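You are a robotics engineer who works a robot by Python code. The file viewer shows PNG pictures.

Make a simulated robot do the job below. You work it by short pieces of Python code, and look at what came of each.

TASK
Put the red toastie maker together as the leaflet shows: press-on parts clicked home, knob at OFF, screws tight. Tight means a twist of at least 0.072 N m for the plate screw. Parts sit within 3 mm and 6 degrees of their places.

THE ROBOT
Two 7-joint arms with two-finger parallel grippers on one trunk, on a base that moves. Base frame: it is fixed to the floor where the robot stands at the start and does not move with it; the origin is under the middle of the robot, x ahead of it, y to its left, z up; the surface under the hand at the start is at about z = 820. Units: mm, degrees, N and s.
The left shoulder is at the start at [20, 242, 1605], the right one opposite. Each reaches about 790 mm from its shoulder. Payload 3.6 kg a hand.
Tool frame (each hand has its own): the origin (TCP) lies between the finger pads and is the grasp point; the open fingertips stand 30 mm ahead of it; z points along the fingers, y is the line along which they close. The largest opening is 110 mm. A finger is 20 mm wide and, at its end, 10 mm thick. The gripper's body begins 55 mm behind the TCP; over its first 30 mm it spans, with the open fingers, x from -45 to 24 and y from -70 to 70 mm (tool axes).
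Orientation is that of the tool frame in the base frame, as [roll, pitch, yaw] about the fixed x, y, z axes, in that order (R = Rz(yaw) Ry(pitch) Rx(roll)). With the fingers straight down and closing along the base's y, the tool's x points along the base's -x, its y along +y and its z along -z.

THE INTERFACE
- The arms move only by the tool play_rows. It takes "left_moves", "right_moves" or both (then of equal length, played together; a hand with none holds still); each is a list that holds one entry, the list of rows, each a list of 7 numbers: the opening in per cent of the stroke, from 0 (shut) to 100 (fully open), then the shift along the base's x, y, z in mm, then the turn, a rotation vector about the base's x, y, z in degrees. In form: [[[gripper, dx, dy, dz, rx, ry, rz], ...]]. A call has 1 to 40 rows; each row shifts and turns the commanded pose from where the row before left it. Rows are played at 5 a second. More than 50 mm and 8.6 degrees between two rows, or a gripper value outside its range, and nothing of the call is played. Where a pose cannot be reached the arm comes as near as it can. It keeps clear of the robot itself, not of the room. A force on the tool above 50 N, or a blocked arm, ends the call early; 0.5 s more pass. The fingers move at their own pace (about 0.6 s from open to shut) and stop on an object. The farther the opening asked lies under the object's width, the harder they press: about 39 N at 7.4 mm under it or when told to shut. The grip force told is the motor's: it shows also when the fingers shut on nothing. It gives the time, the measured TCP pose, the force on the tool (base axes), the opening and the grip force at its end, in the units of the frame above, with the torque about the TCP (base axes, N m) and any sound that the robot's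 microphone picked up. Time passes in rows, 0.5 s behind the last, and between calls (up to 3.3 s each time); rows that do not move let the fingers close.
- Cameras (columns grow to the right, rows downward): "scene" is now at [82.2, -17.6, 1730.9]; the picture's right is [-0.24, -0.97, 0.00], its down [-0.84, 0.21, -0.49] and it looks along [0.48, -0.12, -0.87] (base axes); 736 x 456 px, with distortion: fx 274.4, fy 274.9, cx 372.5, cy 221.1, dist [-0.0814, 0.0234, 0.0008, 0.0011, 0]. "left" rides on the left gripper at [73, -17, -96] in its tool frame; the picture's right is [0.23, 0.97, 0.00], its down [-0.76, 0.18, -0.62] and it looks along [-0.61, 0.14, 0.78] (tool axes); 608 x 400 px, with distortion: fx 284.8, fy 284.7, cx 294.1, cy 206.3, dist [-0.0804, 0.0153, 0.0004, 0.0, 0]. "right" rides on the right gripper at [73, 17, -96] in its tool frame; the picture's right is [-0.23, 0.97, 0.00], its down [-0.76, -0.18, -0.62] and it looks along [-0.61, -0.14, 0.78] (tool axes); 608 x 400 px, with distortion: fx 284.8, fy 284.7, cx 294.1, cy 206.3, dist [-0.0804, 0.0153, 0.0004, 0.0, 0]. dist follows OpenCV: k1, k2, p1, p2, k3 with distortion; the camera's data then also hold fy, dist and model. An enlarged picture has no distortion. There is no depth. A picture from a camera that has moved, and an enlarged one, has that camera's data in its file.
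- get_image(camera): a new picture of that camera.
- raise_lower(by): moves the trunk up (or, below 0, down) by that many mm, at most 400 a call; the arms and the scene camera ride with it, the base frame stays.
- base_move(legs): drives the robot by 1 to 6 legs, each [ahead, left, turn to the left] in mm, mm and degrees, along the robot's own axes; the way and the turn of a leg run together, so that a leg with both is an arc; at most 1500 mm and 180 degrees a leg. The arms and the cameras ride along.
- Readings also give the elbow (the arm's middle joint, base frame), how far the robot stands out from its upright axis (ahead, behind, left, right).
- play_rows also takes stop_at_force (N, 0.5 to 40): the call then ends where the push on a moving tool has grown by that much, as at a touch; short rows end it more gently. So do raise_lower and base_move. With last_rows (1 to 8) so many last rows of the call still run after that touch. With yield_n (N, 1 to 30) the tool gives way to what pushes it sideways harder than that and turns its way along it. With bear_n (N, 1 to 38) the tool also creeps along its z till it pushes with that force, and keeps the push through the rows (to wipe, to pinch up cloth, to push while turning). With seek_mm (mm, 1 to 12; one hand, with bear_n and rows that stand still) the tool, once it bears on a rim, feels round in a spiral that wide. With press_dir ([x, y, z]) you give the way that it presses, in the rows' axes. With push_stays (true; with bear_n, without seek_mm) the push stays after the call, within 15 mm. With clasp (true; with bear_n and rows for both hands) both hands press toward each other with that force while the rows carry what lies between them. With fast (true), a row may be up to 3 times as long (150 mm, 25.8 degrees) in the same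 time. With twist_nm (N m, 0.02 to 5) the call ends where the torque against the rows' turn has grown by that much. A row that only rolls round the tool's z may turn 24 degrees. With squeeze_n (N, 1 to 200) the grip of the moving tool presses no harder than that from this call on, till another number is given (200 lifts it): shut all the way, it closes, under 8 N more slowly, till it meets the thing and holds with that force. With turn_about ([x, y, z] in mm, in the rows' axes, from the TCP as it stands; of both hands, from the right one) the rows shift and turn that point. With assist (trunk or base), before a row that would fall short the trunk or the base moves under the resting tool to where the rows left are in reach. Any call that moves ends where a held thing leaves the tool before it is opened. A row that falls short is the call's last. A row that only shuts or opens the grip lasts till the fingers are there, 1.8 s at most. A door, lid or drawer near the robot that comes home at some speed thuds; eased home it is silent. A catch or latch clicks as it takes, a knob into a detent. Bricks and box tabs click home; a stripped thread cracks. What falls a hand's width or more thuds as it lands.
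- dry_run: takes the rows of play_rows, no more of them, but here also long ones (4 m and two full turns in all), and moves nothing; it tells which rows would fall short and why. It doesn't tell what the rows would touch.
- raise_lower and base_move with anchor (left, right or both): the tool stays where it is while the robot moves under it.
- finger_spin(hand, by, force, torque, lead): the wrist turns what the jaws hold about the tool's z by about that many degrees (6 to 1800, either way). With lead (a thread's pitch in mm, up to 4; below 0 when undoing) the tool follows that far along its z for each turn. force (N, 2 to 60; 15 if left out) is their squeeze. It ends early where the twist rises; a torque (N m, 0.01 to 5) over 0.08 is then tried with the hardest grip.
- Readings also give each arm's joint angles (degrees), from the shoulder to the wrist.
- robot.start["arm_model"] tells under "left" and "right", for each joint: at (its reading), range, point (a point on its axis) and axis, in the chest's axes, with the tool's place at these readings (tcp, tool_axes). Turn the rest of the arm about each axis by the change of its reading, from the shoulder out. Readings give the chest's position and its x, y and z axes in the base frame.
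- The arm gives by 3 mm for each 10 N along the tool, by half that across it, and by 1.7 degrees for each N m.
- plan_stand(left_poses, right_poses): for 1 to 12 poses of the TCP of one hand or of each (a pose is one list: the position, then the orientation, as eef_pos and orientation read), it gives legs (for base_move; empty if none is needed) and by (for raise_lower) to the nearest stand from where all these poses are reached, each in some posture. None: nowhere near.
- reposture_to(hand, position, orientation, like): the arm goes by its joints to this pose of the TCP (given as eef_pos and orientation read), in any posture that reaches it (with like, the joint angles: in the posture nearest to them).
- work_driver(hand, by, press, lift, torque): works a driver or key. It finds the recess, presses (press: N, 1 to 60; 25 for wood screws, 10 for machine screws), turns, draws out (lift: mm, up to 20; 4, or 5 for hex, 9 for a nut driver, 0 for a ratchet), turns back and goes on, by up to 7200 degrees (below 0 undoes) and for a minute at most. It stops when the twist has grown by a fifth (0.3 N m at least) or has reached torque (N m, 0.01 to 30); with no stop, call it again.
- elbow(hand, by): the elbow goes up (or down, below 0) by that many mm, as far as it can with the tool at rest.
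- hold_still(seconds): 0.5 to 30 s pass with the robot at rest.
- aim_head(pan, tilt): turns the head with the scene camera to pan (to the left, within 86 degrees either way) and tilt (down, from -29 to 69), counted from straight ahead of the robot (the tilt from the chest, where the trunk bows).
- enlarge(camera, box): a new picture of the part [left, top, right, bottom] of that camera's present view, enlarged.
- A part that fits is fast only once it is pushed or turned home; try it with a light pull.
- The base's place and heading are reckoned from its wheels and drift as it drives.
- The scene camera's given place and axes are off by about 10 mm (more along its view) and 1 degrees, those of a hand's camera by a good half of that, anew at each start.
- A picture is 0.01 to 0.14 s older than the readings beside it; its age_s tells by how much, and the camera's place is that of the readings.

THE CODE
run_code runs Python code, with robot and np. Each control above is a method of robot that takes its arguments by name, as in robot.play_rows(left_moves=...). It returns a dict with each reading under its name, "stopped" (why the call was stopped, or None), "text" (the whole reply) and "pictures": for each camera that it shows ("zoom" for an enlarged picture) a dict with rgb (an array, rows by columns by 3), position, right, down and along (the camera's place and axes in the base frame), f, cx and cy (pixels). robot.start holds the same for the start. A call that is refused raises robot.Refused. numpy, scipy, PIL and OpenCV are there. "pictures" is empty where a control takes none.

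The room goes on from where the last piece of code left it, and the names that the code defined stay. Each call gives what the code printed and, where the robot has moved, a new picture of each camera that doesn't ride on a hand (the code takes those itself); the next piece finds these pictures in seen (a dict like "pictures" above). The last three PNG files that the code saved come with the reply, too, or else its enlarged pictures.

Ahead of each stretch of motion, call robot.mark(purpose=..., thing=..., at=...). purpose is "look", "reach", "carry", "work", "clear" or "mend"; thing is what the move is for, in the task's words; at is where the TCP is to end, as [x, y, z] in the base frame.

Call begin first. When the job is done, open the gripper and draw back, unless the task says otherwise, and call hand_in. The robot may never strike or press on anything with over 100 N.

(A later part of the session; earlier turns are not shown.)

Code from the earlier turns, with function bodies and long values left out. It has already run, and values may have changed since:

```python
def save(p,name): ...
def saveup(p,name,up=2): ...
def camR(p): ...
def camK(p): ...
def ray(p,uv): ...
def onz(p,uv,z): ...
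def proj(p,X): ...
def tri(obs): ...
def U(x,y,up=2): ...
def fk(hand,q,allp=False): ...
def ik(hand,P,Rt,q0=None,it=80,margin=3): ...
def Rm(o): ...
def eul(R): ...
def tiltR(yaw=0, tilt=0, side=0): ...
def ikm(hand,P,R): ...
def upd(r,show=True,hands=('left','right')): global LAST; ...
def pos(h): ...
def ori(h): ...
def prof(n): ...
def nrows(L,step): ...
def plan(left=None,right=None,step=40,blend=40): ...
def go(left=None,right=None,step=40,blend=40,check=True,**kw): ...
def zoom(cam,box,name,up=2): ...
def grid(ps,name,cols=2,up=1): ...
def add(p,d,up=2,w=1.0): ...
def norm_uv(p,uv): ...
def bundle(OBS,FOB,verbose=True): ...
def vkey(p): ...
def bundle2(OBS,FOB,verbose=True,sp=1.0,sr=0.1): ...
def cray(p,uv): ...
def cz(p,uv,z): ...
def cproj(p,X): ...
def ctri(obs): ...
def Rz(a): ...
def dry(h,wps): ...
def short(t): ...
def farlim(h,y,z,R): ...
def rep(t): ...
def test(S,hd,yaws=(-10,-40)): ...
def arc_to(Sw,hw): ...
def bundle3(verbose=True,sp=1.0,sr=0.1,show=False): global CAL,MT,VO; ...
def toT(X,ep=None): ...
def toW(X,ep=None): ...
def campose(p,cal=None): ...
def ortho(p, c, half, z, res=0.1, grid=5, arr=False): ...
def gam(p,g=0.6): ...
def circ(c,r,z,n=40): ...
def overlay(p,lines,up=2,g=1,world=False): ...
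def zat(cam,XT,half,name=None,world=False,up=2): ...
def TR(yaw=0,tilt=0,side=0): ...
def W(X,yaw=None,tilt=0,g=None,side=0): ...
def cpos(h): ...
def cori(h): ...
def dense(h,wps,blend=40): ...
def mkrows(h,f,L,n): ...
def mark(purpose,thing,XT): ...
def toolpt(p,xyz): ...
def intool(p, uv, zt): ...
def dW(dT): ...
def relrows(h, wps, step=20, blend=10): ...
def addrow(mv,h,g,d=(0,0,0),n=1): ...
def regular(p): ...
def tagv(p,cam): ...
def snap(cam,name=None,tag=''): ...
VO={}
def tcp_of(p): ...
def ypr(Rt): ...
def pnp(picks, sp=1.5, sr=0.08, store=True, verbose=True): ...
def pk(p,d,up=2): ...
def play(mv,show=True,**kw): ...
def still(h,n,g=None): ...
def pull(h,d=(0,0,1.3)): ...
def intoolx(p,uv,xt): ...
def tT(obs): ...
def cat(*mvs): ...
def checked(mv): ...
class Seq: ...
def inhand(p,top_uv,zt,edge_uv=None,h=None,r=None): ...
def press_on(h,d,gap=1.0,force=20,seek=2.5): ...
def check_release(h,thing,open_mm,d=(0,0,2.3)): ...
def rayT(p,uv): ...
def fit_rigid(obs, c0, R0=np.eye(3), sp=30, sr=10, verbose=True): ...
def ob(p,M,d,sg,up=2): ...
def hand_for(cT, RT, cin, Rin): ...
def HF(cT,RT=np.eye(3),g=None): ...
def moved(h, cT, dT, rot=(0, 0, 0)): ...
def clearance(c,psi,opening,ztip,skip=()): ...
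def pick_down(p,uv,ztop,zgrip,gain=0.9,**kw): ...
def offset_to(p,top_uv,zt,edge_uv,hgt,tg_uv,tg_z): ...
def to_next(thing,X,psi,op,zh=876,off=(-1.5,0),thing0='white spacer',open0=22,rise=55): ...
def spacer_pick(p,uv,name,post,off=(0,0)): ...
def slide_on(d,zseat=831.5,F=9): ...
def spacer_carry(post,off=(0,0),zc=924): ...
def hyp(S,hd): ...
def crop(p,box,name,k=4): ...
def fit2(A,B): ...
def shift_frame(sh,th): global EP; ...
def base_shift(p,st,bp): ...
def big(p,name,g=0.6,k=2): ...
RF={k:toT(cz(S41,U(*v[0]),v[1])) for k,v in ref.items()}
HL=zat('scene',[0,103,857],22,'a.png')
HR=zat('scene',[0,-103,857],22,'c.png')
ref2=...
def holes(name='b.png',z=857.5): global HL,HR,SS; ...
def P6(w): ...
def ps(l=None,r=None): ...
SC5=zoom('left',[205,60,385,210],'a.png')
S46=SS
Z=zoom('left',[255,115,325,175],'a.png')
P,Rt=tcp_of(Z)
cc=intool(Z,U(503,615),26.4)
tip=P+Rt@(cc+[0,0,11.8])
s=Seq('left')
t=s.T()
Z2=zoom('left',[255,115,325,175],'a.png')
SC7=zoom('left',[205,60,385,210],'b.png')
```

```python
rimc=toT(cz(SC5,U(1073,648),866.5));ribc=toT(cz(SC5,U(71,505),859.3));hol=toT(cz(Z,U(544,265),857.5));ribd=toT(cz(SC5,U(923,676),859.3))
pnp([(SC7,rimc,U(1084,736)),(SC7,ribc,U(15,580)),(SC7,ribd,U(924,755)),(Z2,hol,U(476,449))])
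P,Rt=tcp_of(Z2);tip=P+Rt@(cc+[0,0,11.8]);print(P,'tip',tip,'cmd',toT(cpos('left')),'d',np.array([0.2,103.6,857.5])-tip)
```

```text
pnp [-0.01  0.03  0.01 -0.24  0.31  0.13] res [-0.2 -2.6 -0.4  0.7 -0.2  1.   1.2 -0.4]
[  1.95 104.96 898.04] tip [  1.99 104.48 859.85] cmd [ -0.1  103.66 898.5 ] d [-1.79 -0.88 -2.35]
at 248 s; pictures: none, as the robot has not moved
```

```python
s=Seq('left');t=s.T();s.path([W(t+[-1.5,-0.7,-1.3])],step=5,blend=0).run()
Z2=zoom('left',[255,115,325,175],'a.png');big(Z2,'a.png',0.6);SC7=zoom('left',[205,60,385,210],'b.png');big(SC7,'b.png',0.7)
```

```text
rows 1
t 248.6 stopped: None | 
  left [582.5 -37.3 897.2] [-180.     0.2   79. ] F [-0.2 -0.2 -0.5] T [-0.04  0.03 -0.03] w 7.6 g 39.2 q [  48.   28.  -64.  120.  105. -138.   37.]
   T [  0.2  105.67 897.2 ] read-pred [1.8  2.71 0.  ] [-0.2   0.04 -0.17] elbow [ -95.45  369.8  1015.8 ]
at 249 s; pictures: scene, a.png, b.png
```

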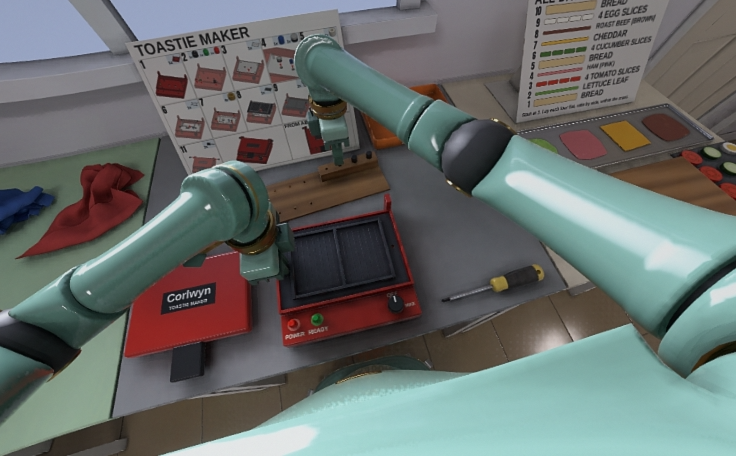

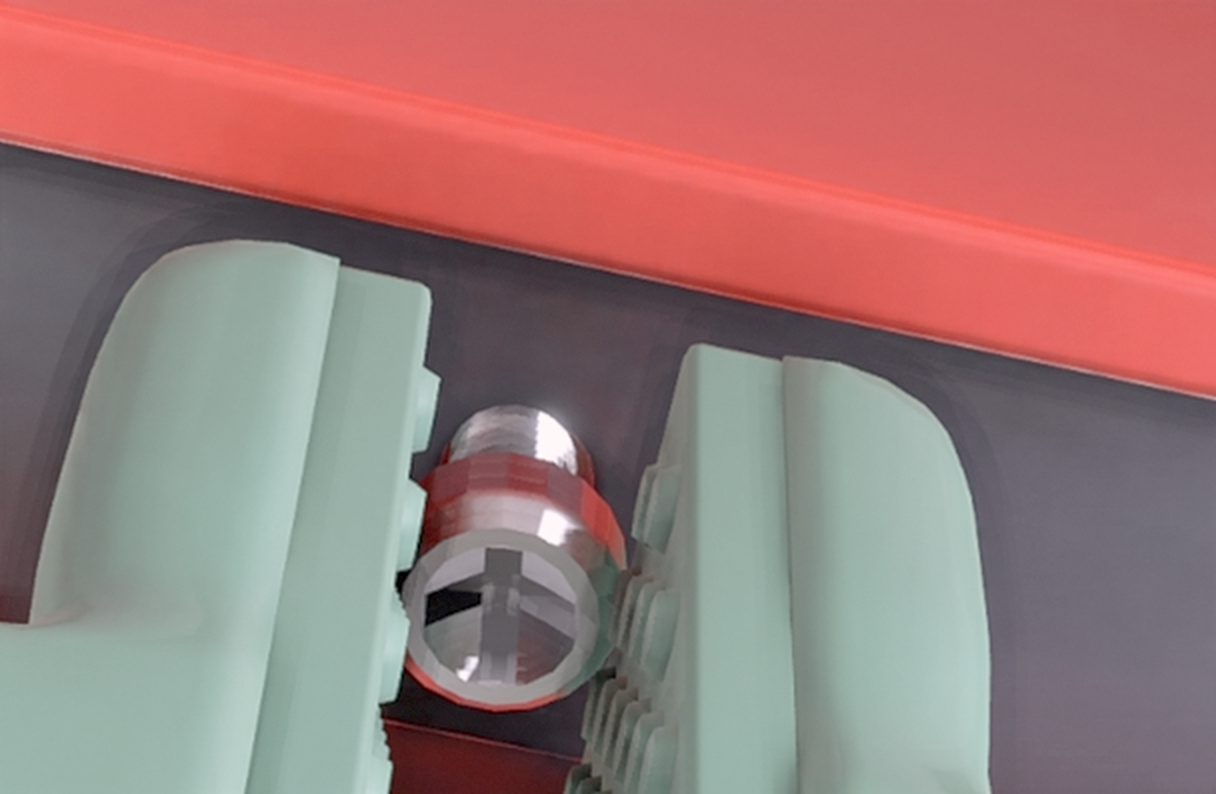

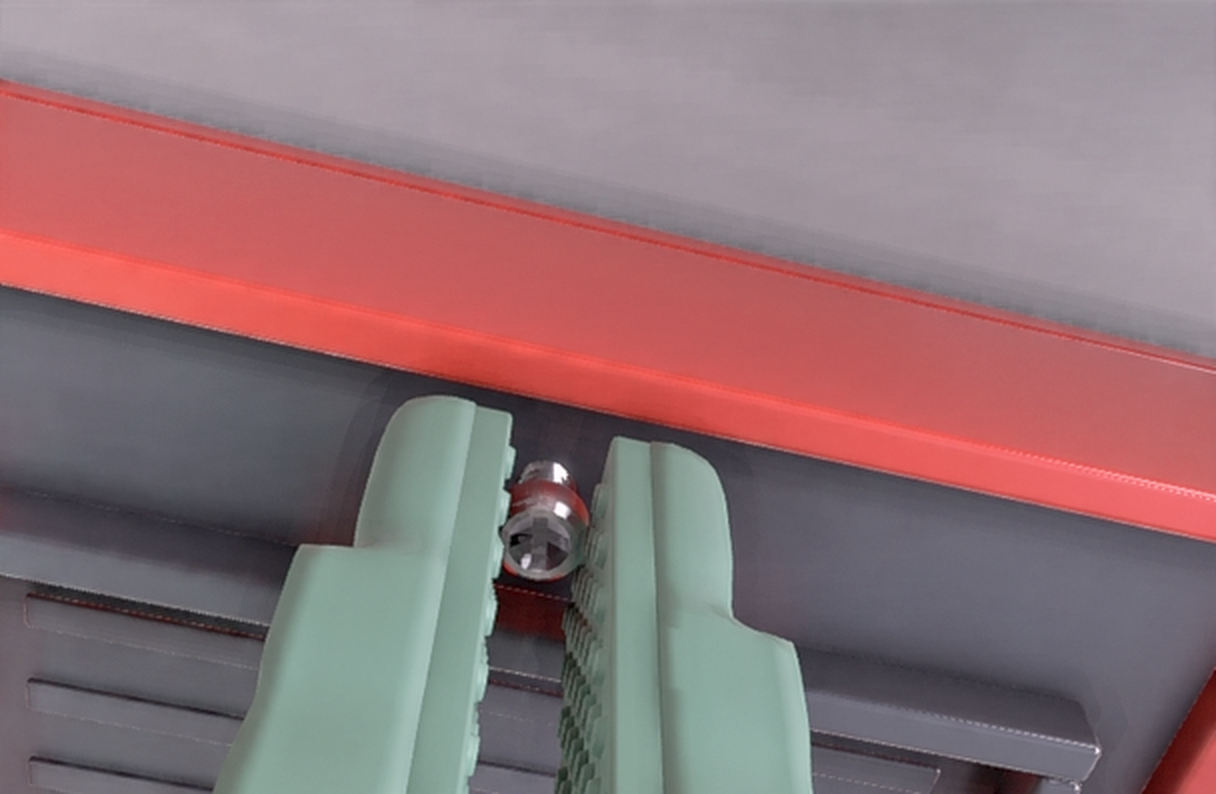

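```python
pnp([(SC7,rimc,U(1101,751)),(SC7,ribc,U(26,594)),(SC7,ribd,U(940,770)),(Z2,hol,U(517,485))])
P,Rt=tcp_of(Z2);tip=P+Rt@(cc+[0,0,11.8]);print(P,'tip',tip,'cmd',toT(cpos('left')),'d',np.array([0.2,103.6,857.5])-tip)
```

```text
pnp [-0.    0.03  0.03  0.2   0.1   0.23] res [ 0.2 -2.4 -0.3  0.9 -0.6  0.6  0.6 -0.2]
[  0.25 105.26 896.32] tip [  0.3  104.8  858.12] cmd [ -1.6  102.96 897.2 ] d [-0.1  -1.2  -0.62]
at 249 s; pictures: none, as the robot has not moved
```

```python
s=Seq('left');t=s.T();s.path([W(t+[0,-1.4,0])],step=5,blend=0).run()
Z2=zoom('left',[255,115,325,175],'a.png');big(Z2,'a.png',0.6);SC7=zoom('left',[205,60,385,210],'b.png');big(SC7,'b.png',0.7)
```

```text
rows 1
t 249.1 stopped: None | 
  left [583.6 -39.8 896.9] [-180.     0.2   79. ] F [-0.5  0.3 -0.4] T [-0.01 -0.01  0.03] w 7.6 g 39.2 q [  49.   28.  -64.  120.  105. -138.   37.]
   T [  1.75 103.42 896.9 ] read-pred [ 3.35  1.86 -0.3 ] [-0.2   0.04 -0.17] elbow [ -94.43  367.15 1016.9 ]
at 249 s; pictures: scene, a.png, b.png
```

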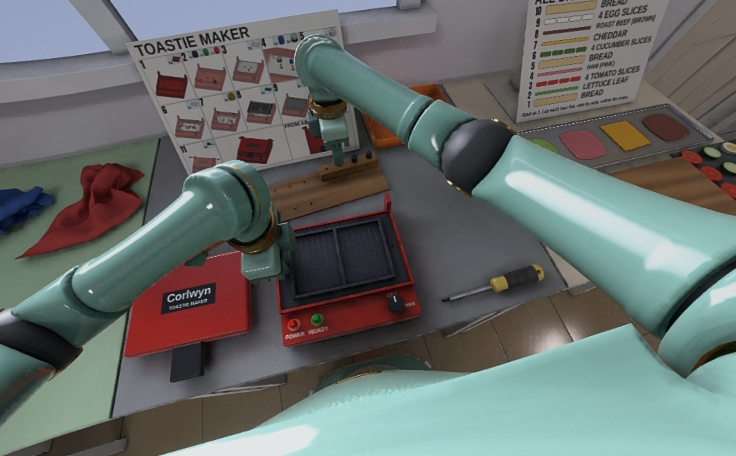

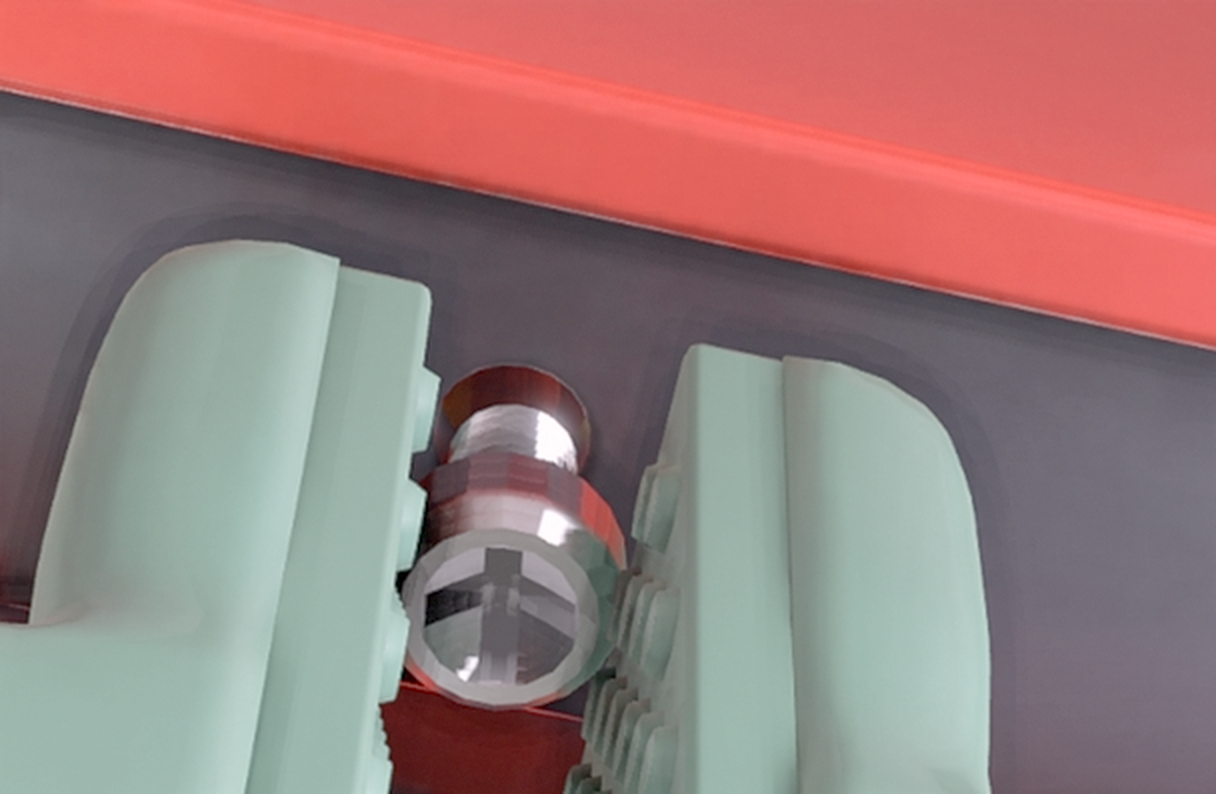

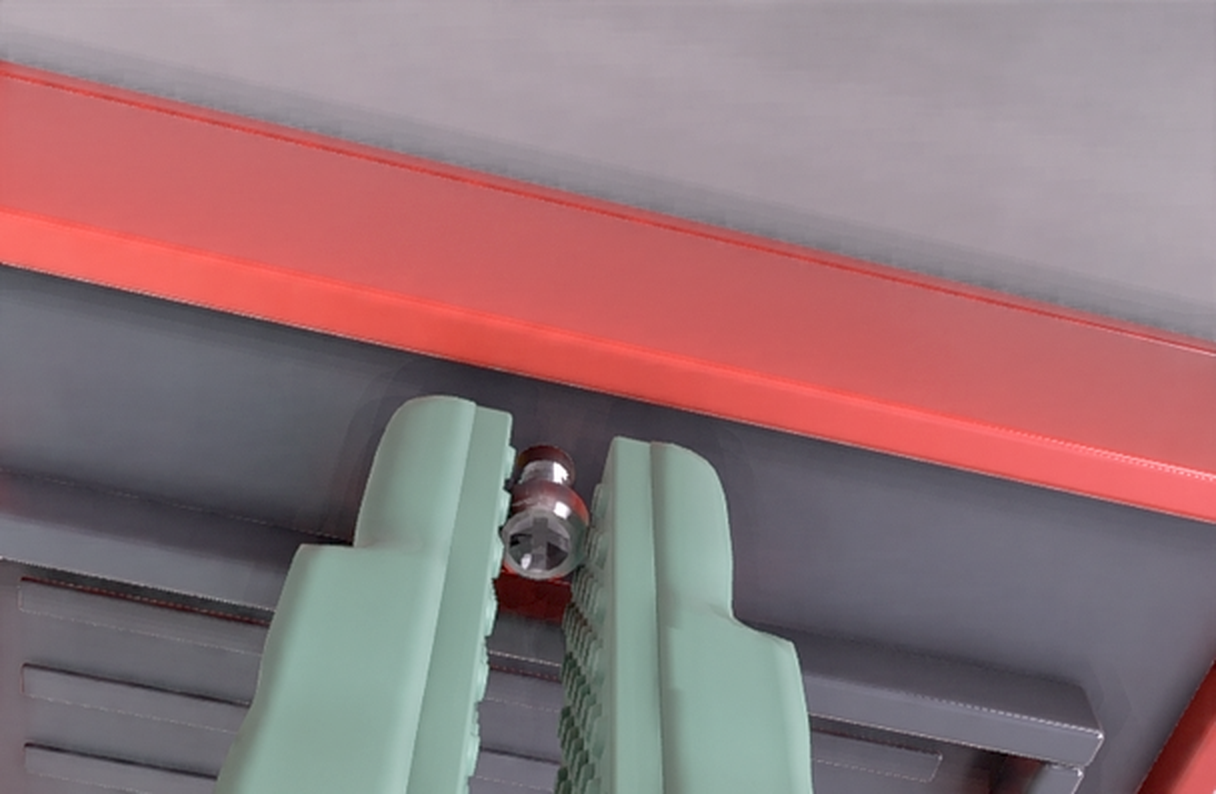

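```python
pnp([(SC7,rimc,U(1103,737)),(SC7,ribc,U(21,578)),(SC7,ribd,U(942,755)),(Z2,hol,U(512,438))])
P,Rt=tcp_of(Z2);tip=P+Rt@(cc+[0,0,11.8]);print(P,'tip',tip)
s=Seq('left');t=s.T();s.path([W(t+[-0.3,0.0,-9])],step=1.5,blend=0).run(stop_at_force=6)
Z2=zoom('left',[255,115,325,175],'a.png');big(Z2,'a.png',0.6);SC7=zoom('left',[205,60,385,210],'b.png');big(SC7,'b.png',0.7)
```

```text
pnp [-0.    0.03  0.02 -0.58  0.59  0.08] res [ 0.5 -3.7 -0.3  0.5 -1.2  0.8  0.6 -0.1]
[  0.84 103.47 896.52] tip [  0.87 102.99 858.32]
rows 10
t 250.6 stopped: stopped in row 5 (left hand): the force on the tool changed by as much as was asked; the commanded pose now lies on the row's line, as far along as the tool got | 
  left [582.7 -39.8 893. ] [-179.9    0.2   79. ] F [-1.3 -0.1  0. ] T [-0.02  0.    0.01] w 7.7 g 39.0 q [  48.   28.  -64.  119.  104. -137.   36.]
   T [  0.86 103.25 893.  ] read-pred [2.76 1.69 4.8 ] [-0.18  0.14 -0.17] elbow [ -93.73  368.81 1011.4 ]
at 251 s; pictures: scene, a.png, b.png
```

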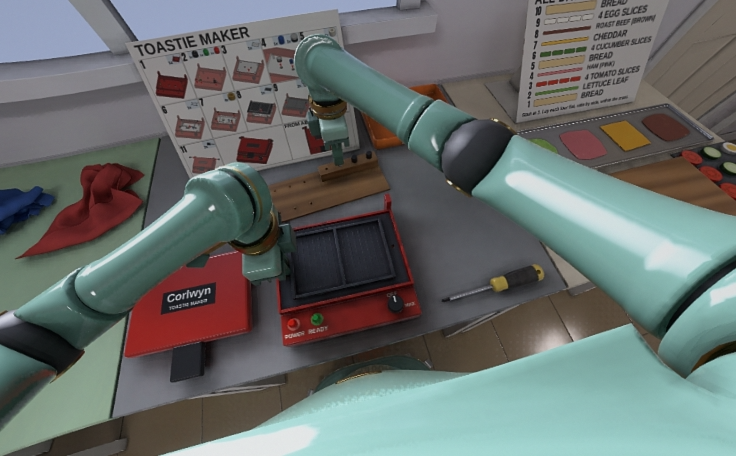

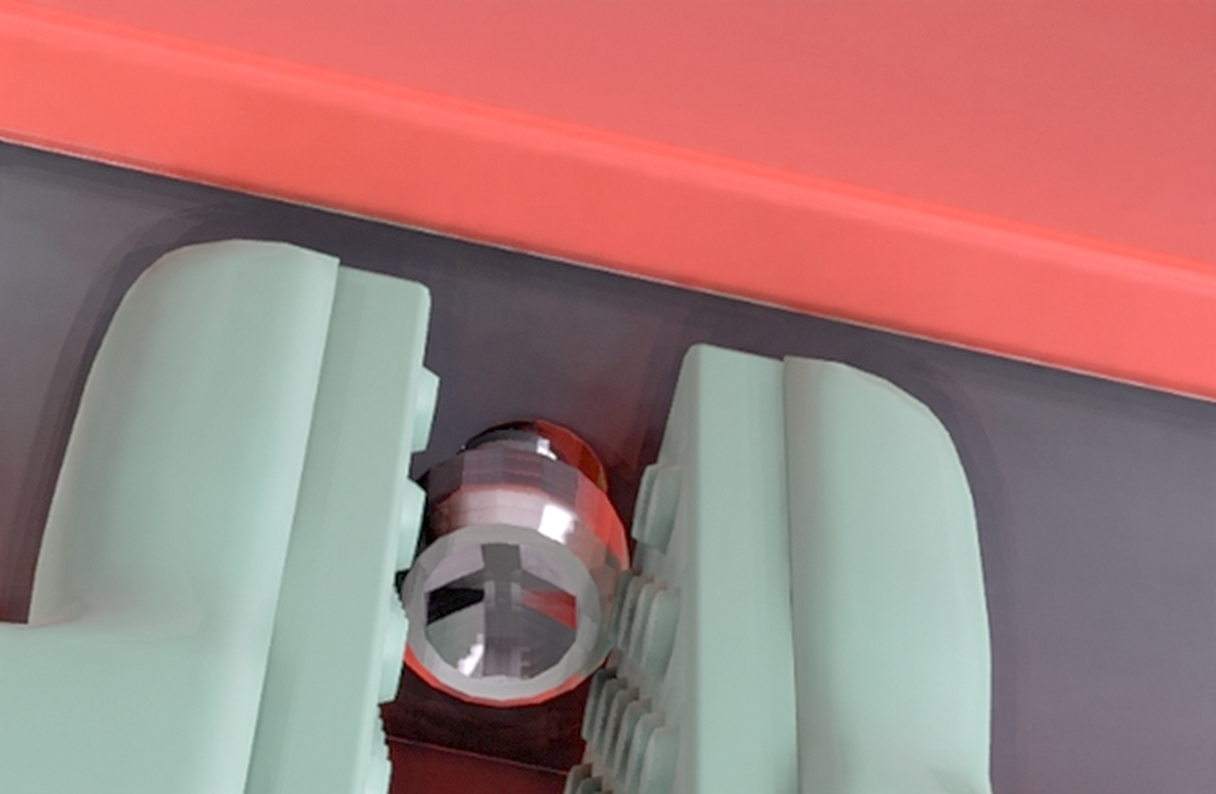

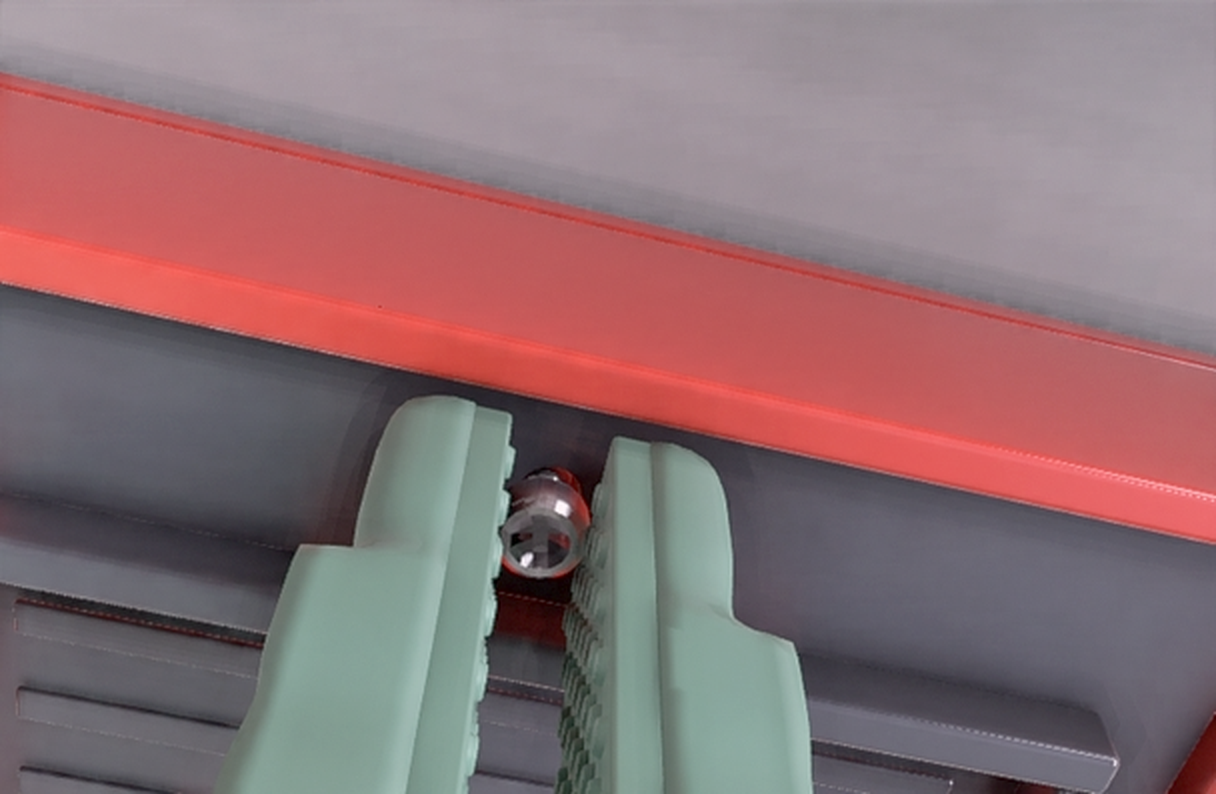

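```python
mark('clear','plate screw',[0,103,925])
Seq('left').grip(17).run(check=False)
Z3=zoom('left',[255,115,325,175],'a.png');big(Z3,'a.png',0.6)
SC6=zoom('right',[205,50,425,230],'b.png')
```

```text
rows 1
t 251.2 stopped: None | 
  left [582.1 -40.4 893.1] [-179.9    0.1   79. ] F [ 0.2  0.7 -0.7] T [-0.01  0.01  0.  ] w 16.9 g 0.1 q [  48.   28.  -64.  119.  104. -137.   36.]
   T [  0.39 102.55 893.1 ] read-pred [-0.48 -0.7   0.1 ] [ 0.1  -0.02  0.  ] elbow [ -96.17  369.87 1014.  ]
at 251 s; pictures: scene, a.png, b.png
```

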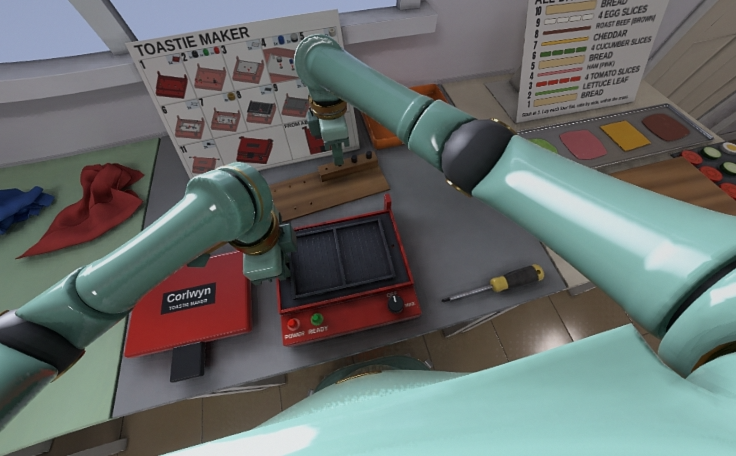

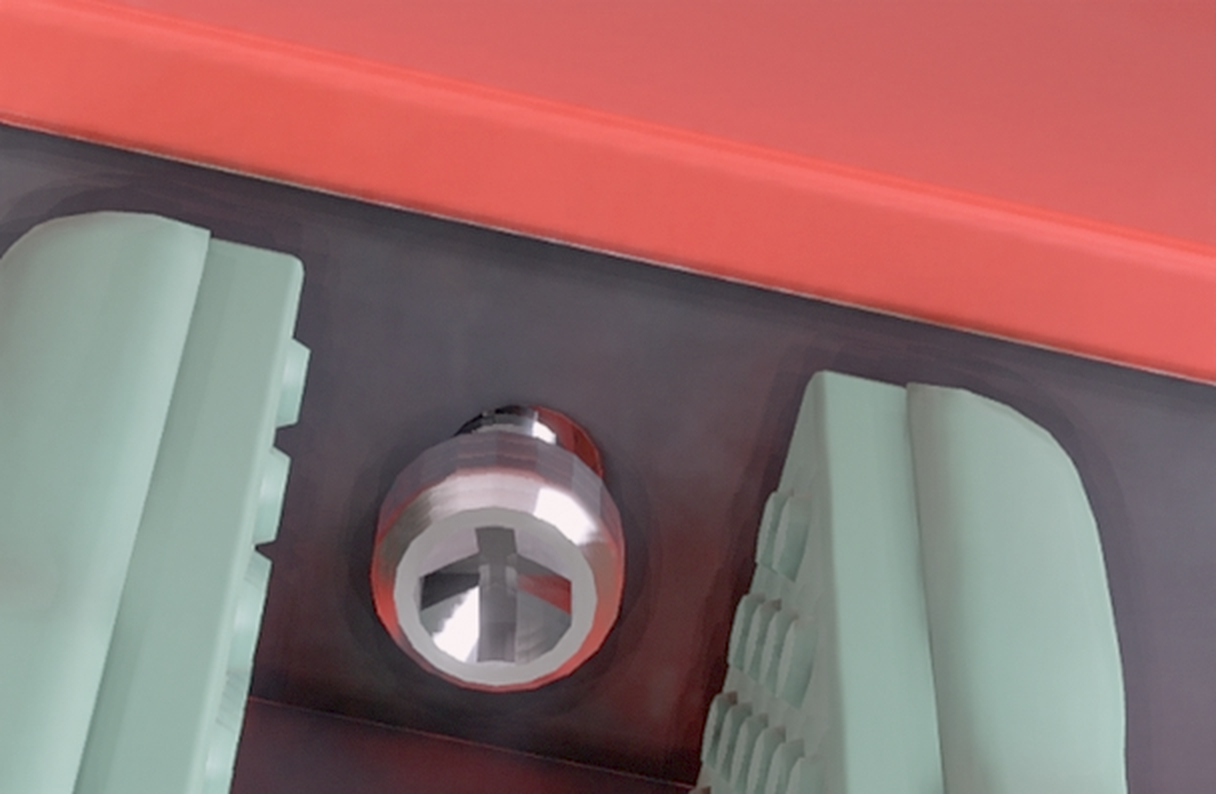

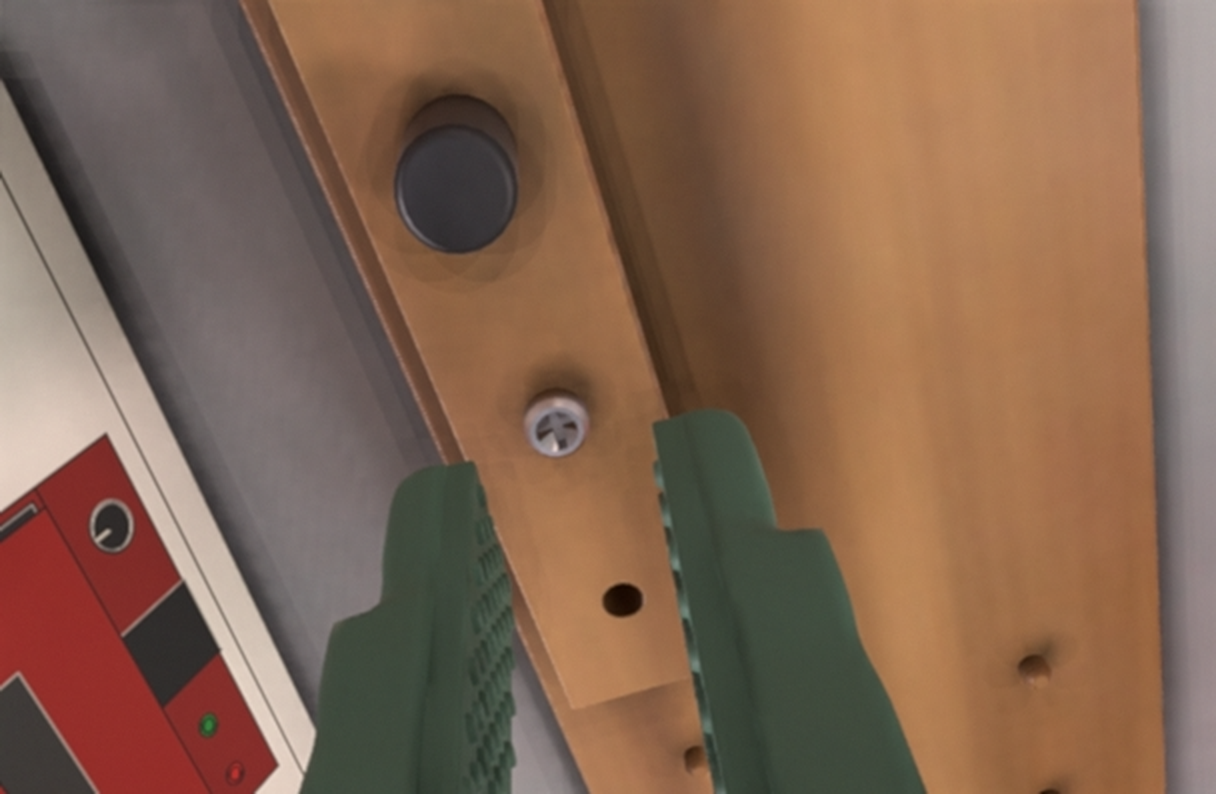

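```python
s=Seq('left');t=s.T();s.path([W(t+[0,0.5,20]),W(t+[0,25,62])],step=25,blend=8).run()
pnp(pk(SC6,{'s2':(556,430),'p1':(456,189)})+[(SC6,np.array([226.9,-4.85,850.5]),U(622,600))])
P=tcp_of(SC6)[0];X=toT(cz(SC6,U(556,430),854.0));print(P,X,toT(cpos('right')))
d=X-P+[0,-1.5,0];d[:2]*=0.9;d[2]=878-P[2];print(d)
mark('reach','plate screw',[X[0],X[1]-1.5,881])
s=Seq('right');t=s.T();s.path([W(t+d*[1,1,0.3]),W(t+d)],step=5,blend=3).run(stop_at_force=4)
SC8=zoom('right',[240,90,380,200],'a.png');S47=zat('scene',[0,103,865],30,'b.png')
```

```text
rows 4
t 252.7 stopped: None | 
  left [585.  -15.4 953.9] [-179.9    0.2   79.1] F [-0.1  0.8 -0.2] T [-0.01 -0.02 -0.01] w 16.9 g 0.1 q [  59.   34.  -65.  126.  119. -139.   44.]
   T [ -1.46 127.65 953.9 ] read-pred [-2.33 -0.6  -1.1 ] [0.  0.  0.1] elbow [ -72.25  397.05 1061.9 ]
pnp [ 0.01 -0.01 -0.04 -0.07  1.92 -1.21] res [-0.3 -1.5  2.   0.3 -0.7  0.6]
[229.   -33.96 902.64] [230.58 -36.28 854.  ] [230.57 -37.57 905.  ]
[  1.42  -3.44 -24.64]
rows 8
t 254.6 stopped: None | 
  right [ 780.2 -222.5  880.9] [ 179.7   -0.1 -100.6] F [-2.4 -0.8  4.2] T [ 0.03 -0.02  0.01] w 19.5 g 0.1 q [  67.   -4.  -51.   44.   78. -113.  -17.]
   T [229.18 -39.08 880.9 ] read-pred [-2.82  1.94  0.54] [-0.04  0.31  0.23] elbow [ -13.34 -192.89 1081.6 ]
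at 255 s; pictures: scene, a.png, b.png
```

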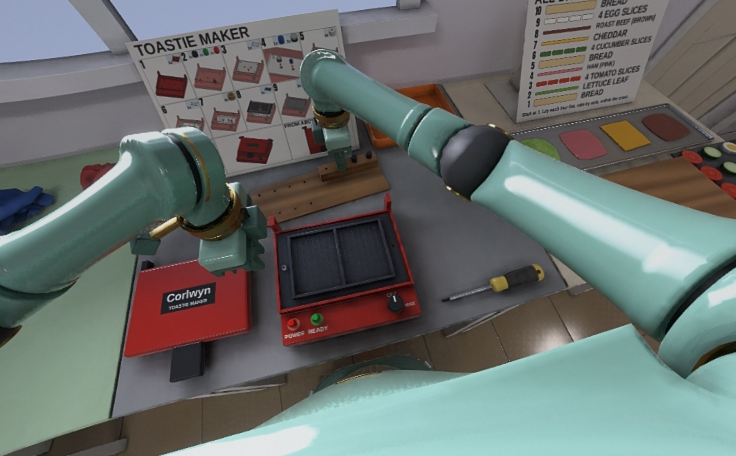

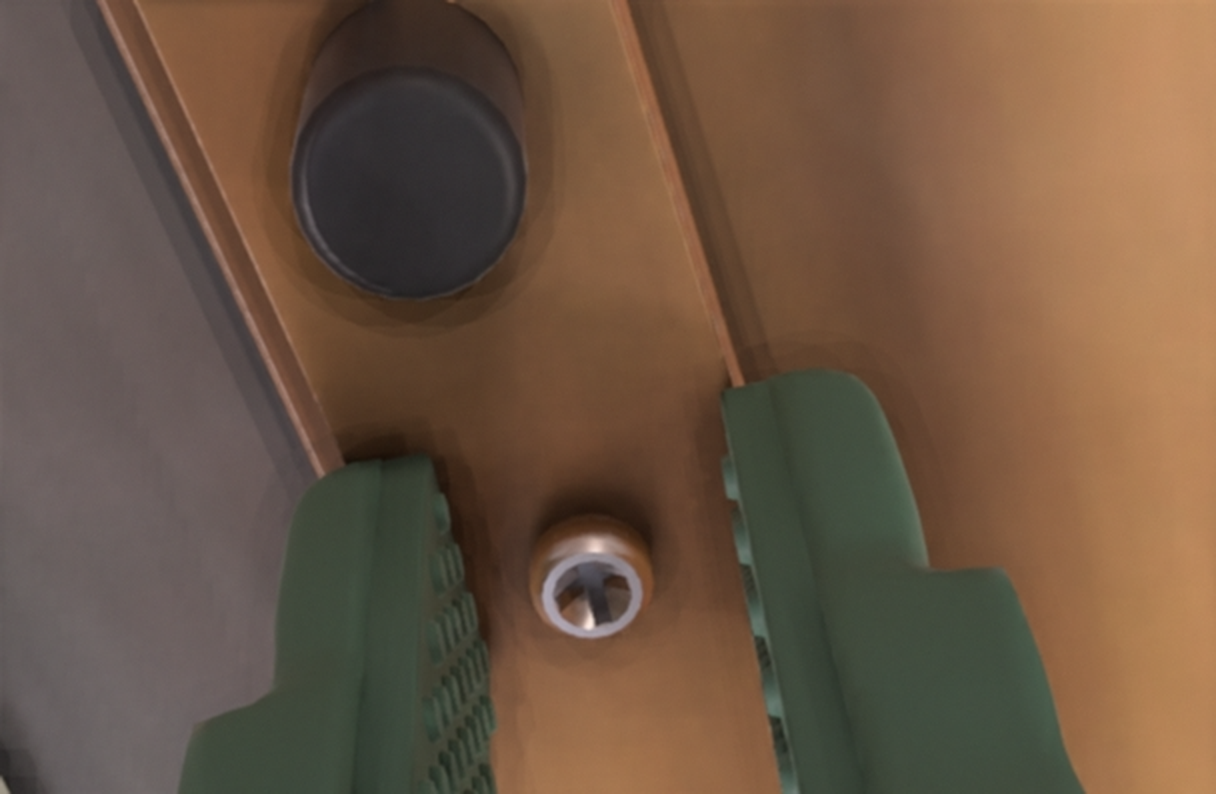

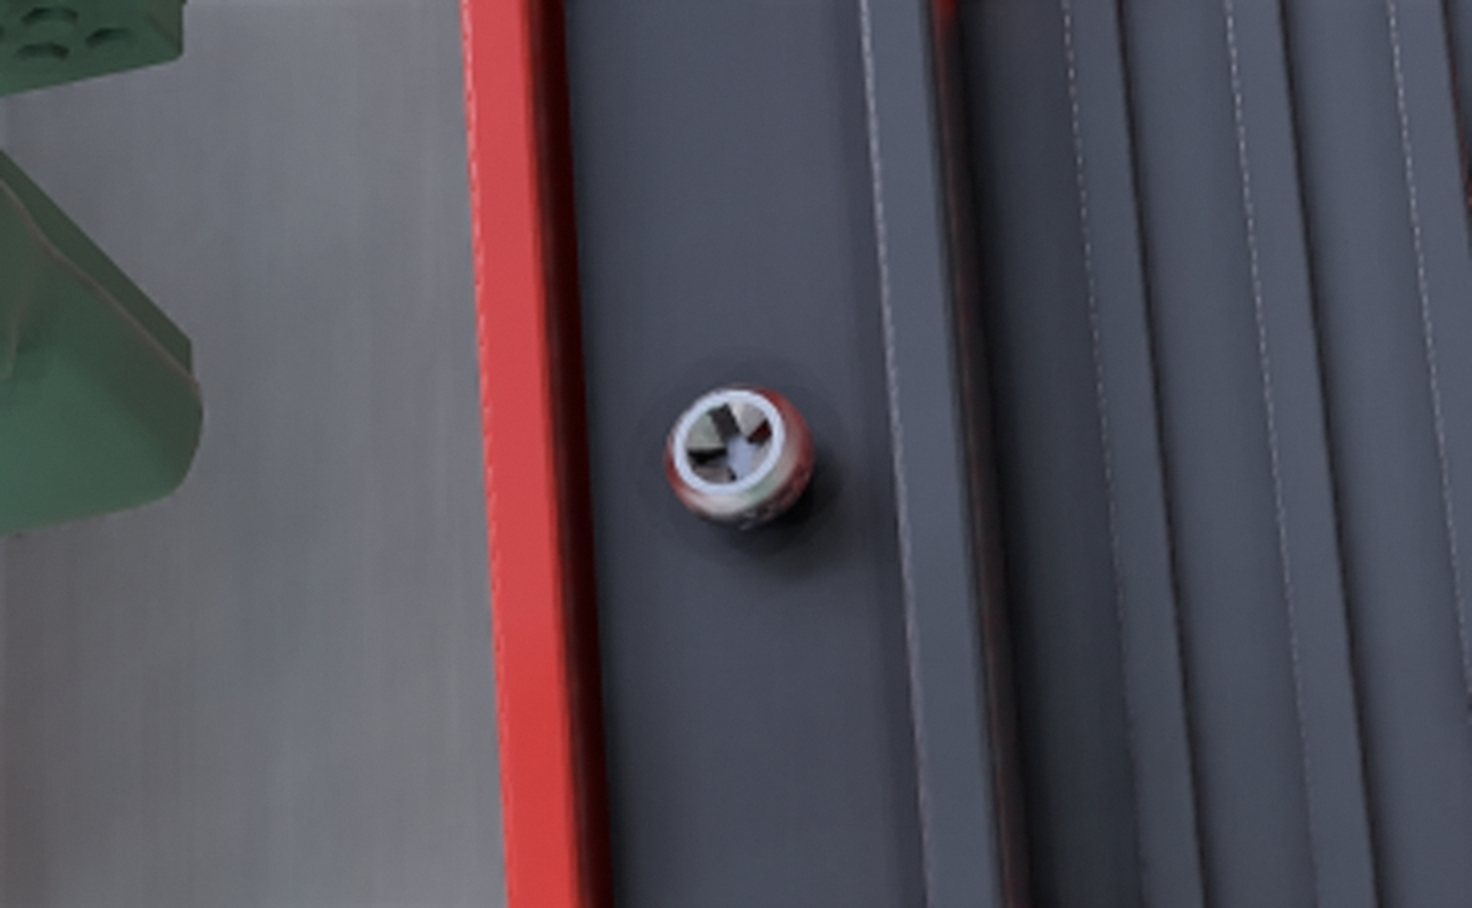

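```python
cc=intool(SC8,U(592,595),26.4);print(cc)
assert abs(cc[1])<1.5 and -3.3<cc[0]<0.3
Seq('right').grip(0).run(check=False)
mark('carry','plate screw',[0,-105,893])
s=Seq('right');t=s.T()
r=s.path([W(t+[0,0,8]),W(t+[0,0,20])],step=9,blend=0).path([W([t[0]-25,t[1]-5,932],90),W([40,-88,934],90),W([0,-103.2+cc[0],925],90),W([0,-103.2+cc[0],908],90)],step=30,blend=15).run()
Z=zoom('right',[275,115,345,175],'a.png');big(Z,'a.png',0.6);SC9=zoom('right',[220,60,400,210],'b.png');big(SC9,'b.png',0.7)
```

```text
[-2.31 -1.25 26.4 ]
rows 1
t 255.1 stopped: None | 
  right [ 781.  -222.7  880.7] [ 179.8    0.  -100.6] F [-0.6 -0.7  4. ] T [ 0.03  0.01 -0.01] w 7.8 g 39.3 q [  67.   -4.  -51.   44.   78. -113.  -17.]
   T [230.   -39.12 880.7 ] read-pred [-1.99  1.89  0.34] [0.04 0.2  0.23] elbow [ -14.3  -195.32 1082.4 ]
rows 17
t 258.8 stopped: None | 
  right [ 542.4 -241.5  904.9] [ 179.5   -0.2 -100.6] F [ 1.  -0.1  0. ] T [-0.01 -0.02 -0.02] w 7.7 g 39.2 q [  52.   30.  -66.  121.  107. -136.   39.]
   T [  -0.81 -102.43  904.9 ] read-pred [-0.81  3.08 -3.1 ] [-0.1   0.53  0.23] elbow [ -84.54 -370.44 1030.7 ]
at 259 s; pictures: scene, a.png, b.png
```

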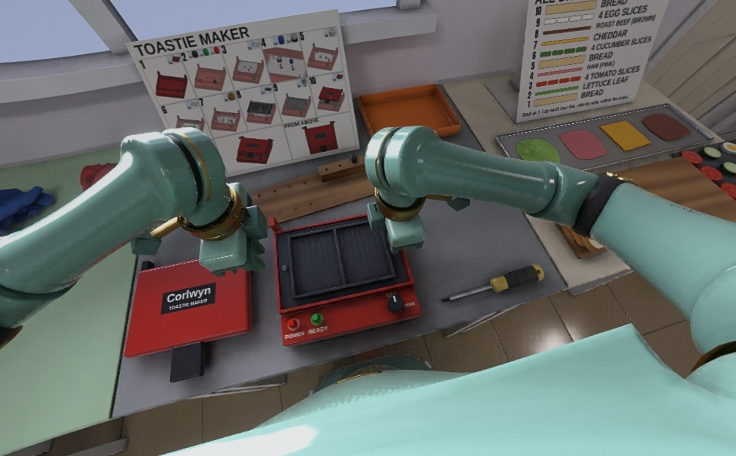

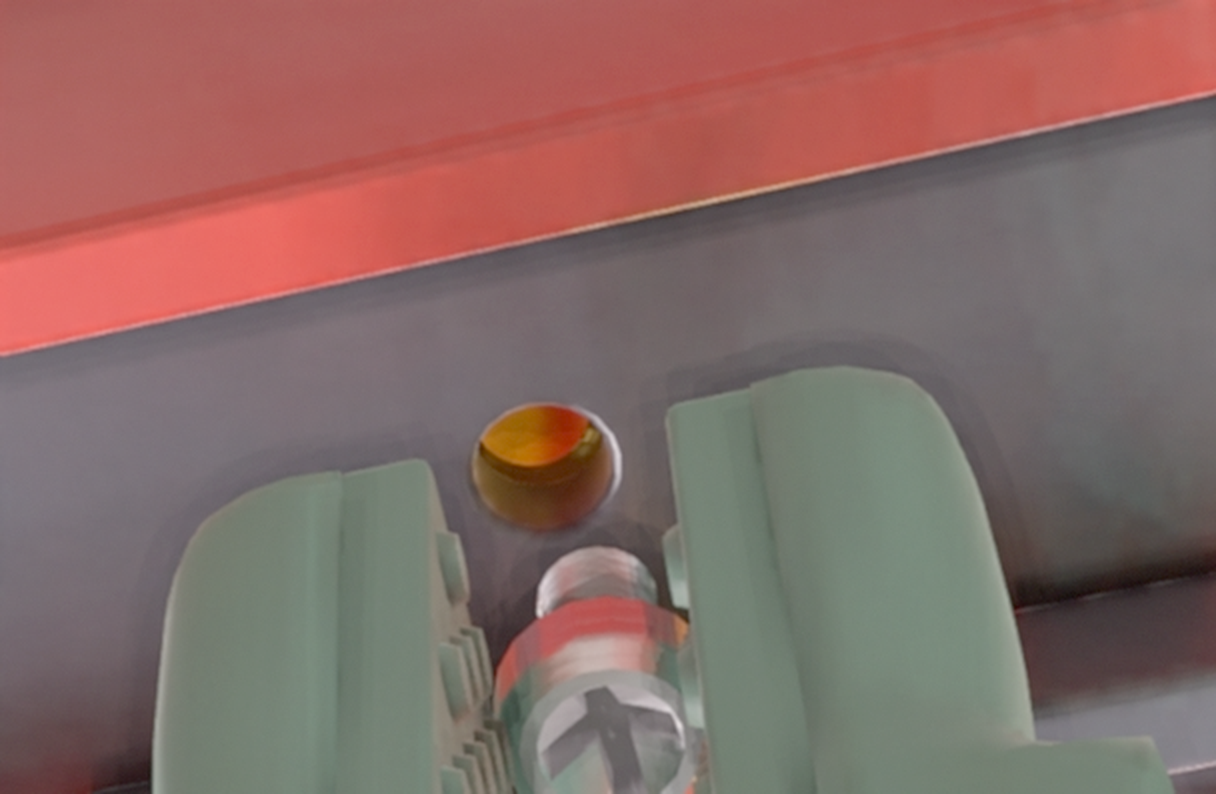

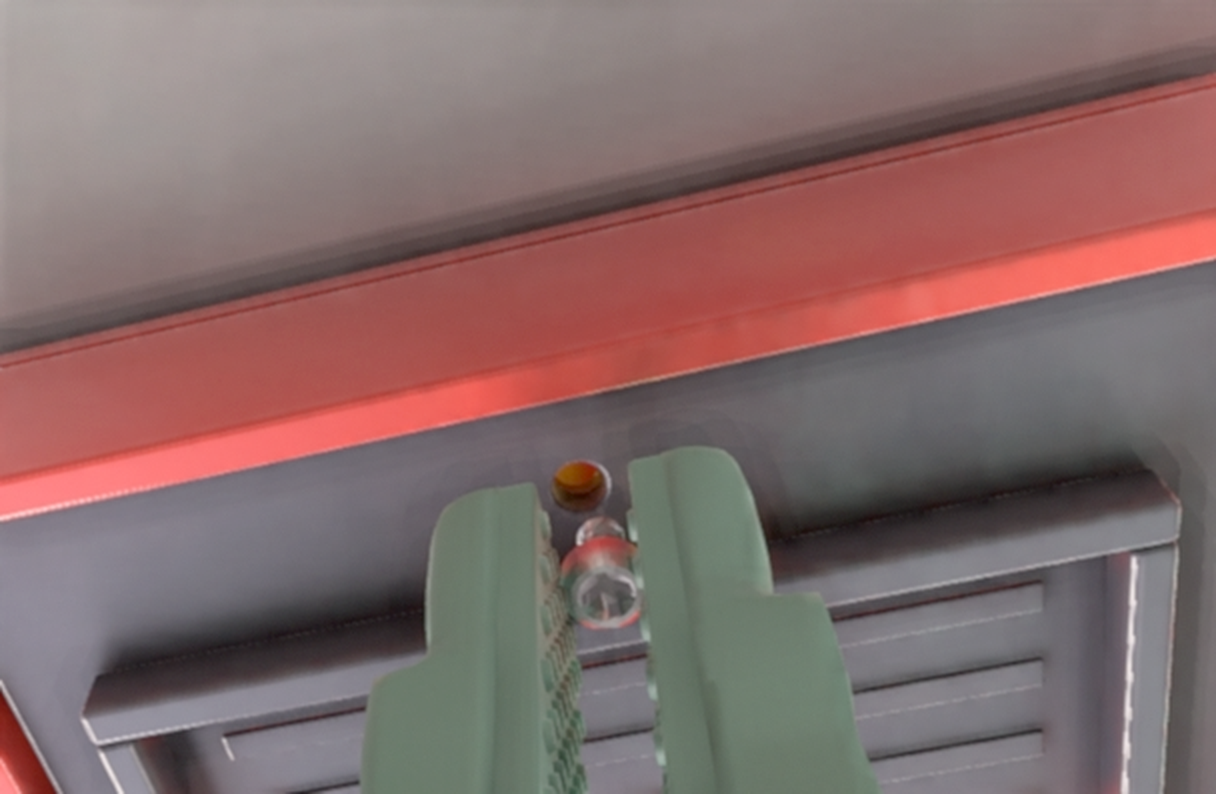

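```python
holR=np.array([-0.3,-103.1,857.5]);rA=np.array([62.1,-92.0,866.5]);rB=np.array([-62.2,-92.0,866.5])
print([toT(cz(SC9,U(*a),z)).round(1) for a,z in(((82,718),866.5),((1180,507),866.5),((581,485),857.5))])
pnp([(SC9,rA,U(82,718)),(SC9,rB,U(1180,507)),(Z,holR,U(547,467))])
P,Rt=tcp_of(Z);cc=intool(SC9,U(607,596),26.4);print(P,ypr(Rt),cc,toT(cpos('right')))
print('shank mid',intool(Z,U(597,598),37.5),'far edge',intool(Z,U(594,547),38.2))
tip=P+Rt@(cc+[0,0,11.8]);print('tip',tip,'plate hole',toT(cz(Z,U(547,467),857.5)),'boss',toT(cz(Z,U(532,417),854)))
```

```text
[array([ 62.2, -89.9, 866.5]), array([-61.7, -89.1, 866.5]), array([   0.2, -101.4,  857.5])]
pnp [-0.01 -0.02  0.03 -0.9  -2.31  0.44] res [-0.4 -0.  -0.1 -4.   0.6  2.5]
[  -1.6  -104.3   905.48] [90.2  -0.35 -0.08] [-2.34 -0.06 26.4 ] [   0.   -105.51  908.  ]
shank mid [-1.86 -0.05 37.5 ] far edge [ 0.13  0.25 38.2 ]
tip [  -1.79 -102.01  867.28] plate hole [  -0.29 -103.53  857.5 ] boss [   0.09 -104.3   854.  ]
at 259 s; pictures: none, as the robot has not moved
```

```python
s=Seq('right');t=s.T();s.path([W(t+[1.2,-1.4,-4]),W(t+[1.2,-1.4,-8])],step=4,blend=1).run(stop_at_force=4)
Z2=zoom('right',[275,120,345,180],'a.png');big(Z2,'a.png',0.6);SC10=zoom('right',[220,60,400,210],'b.png');big(SC10,'b.png',0.7)
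```

```text
rows 4
t 260.0 stopped: None | 
  right [ 541.9 -244.2  897.3] [ 179.8   -0.1 -100.6] F [-0.1  0.   0.5] T [ 0.   -0.02 -0.01] w 7.7 g 38.6 q [  50.   30.  -65.  121.  105. -136.   38.]
   T [  -0.8  -105.17  897.3 ] read-pred [-2.    1.74 -2.7 ] [-0.06  0.22  0.23] elbow [ -88.25 -375.01 1023.9 ]
at 260 s; pictures: scene, a.png, b.png
```

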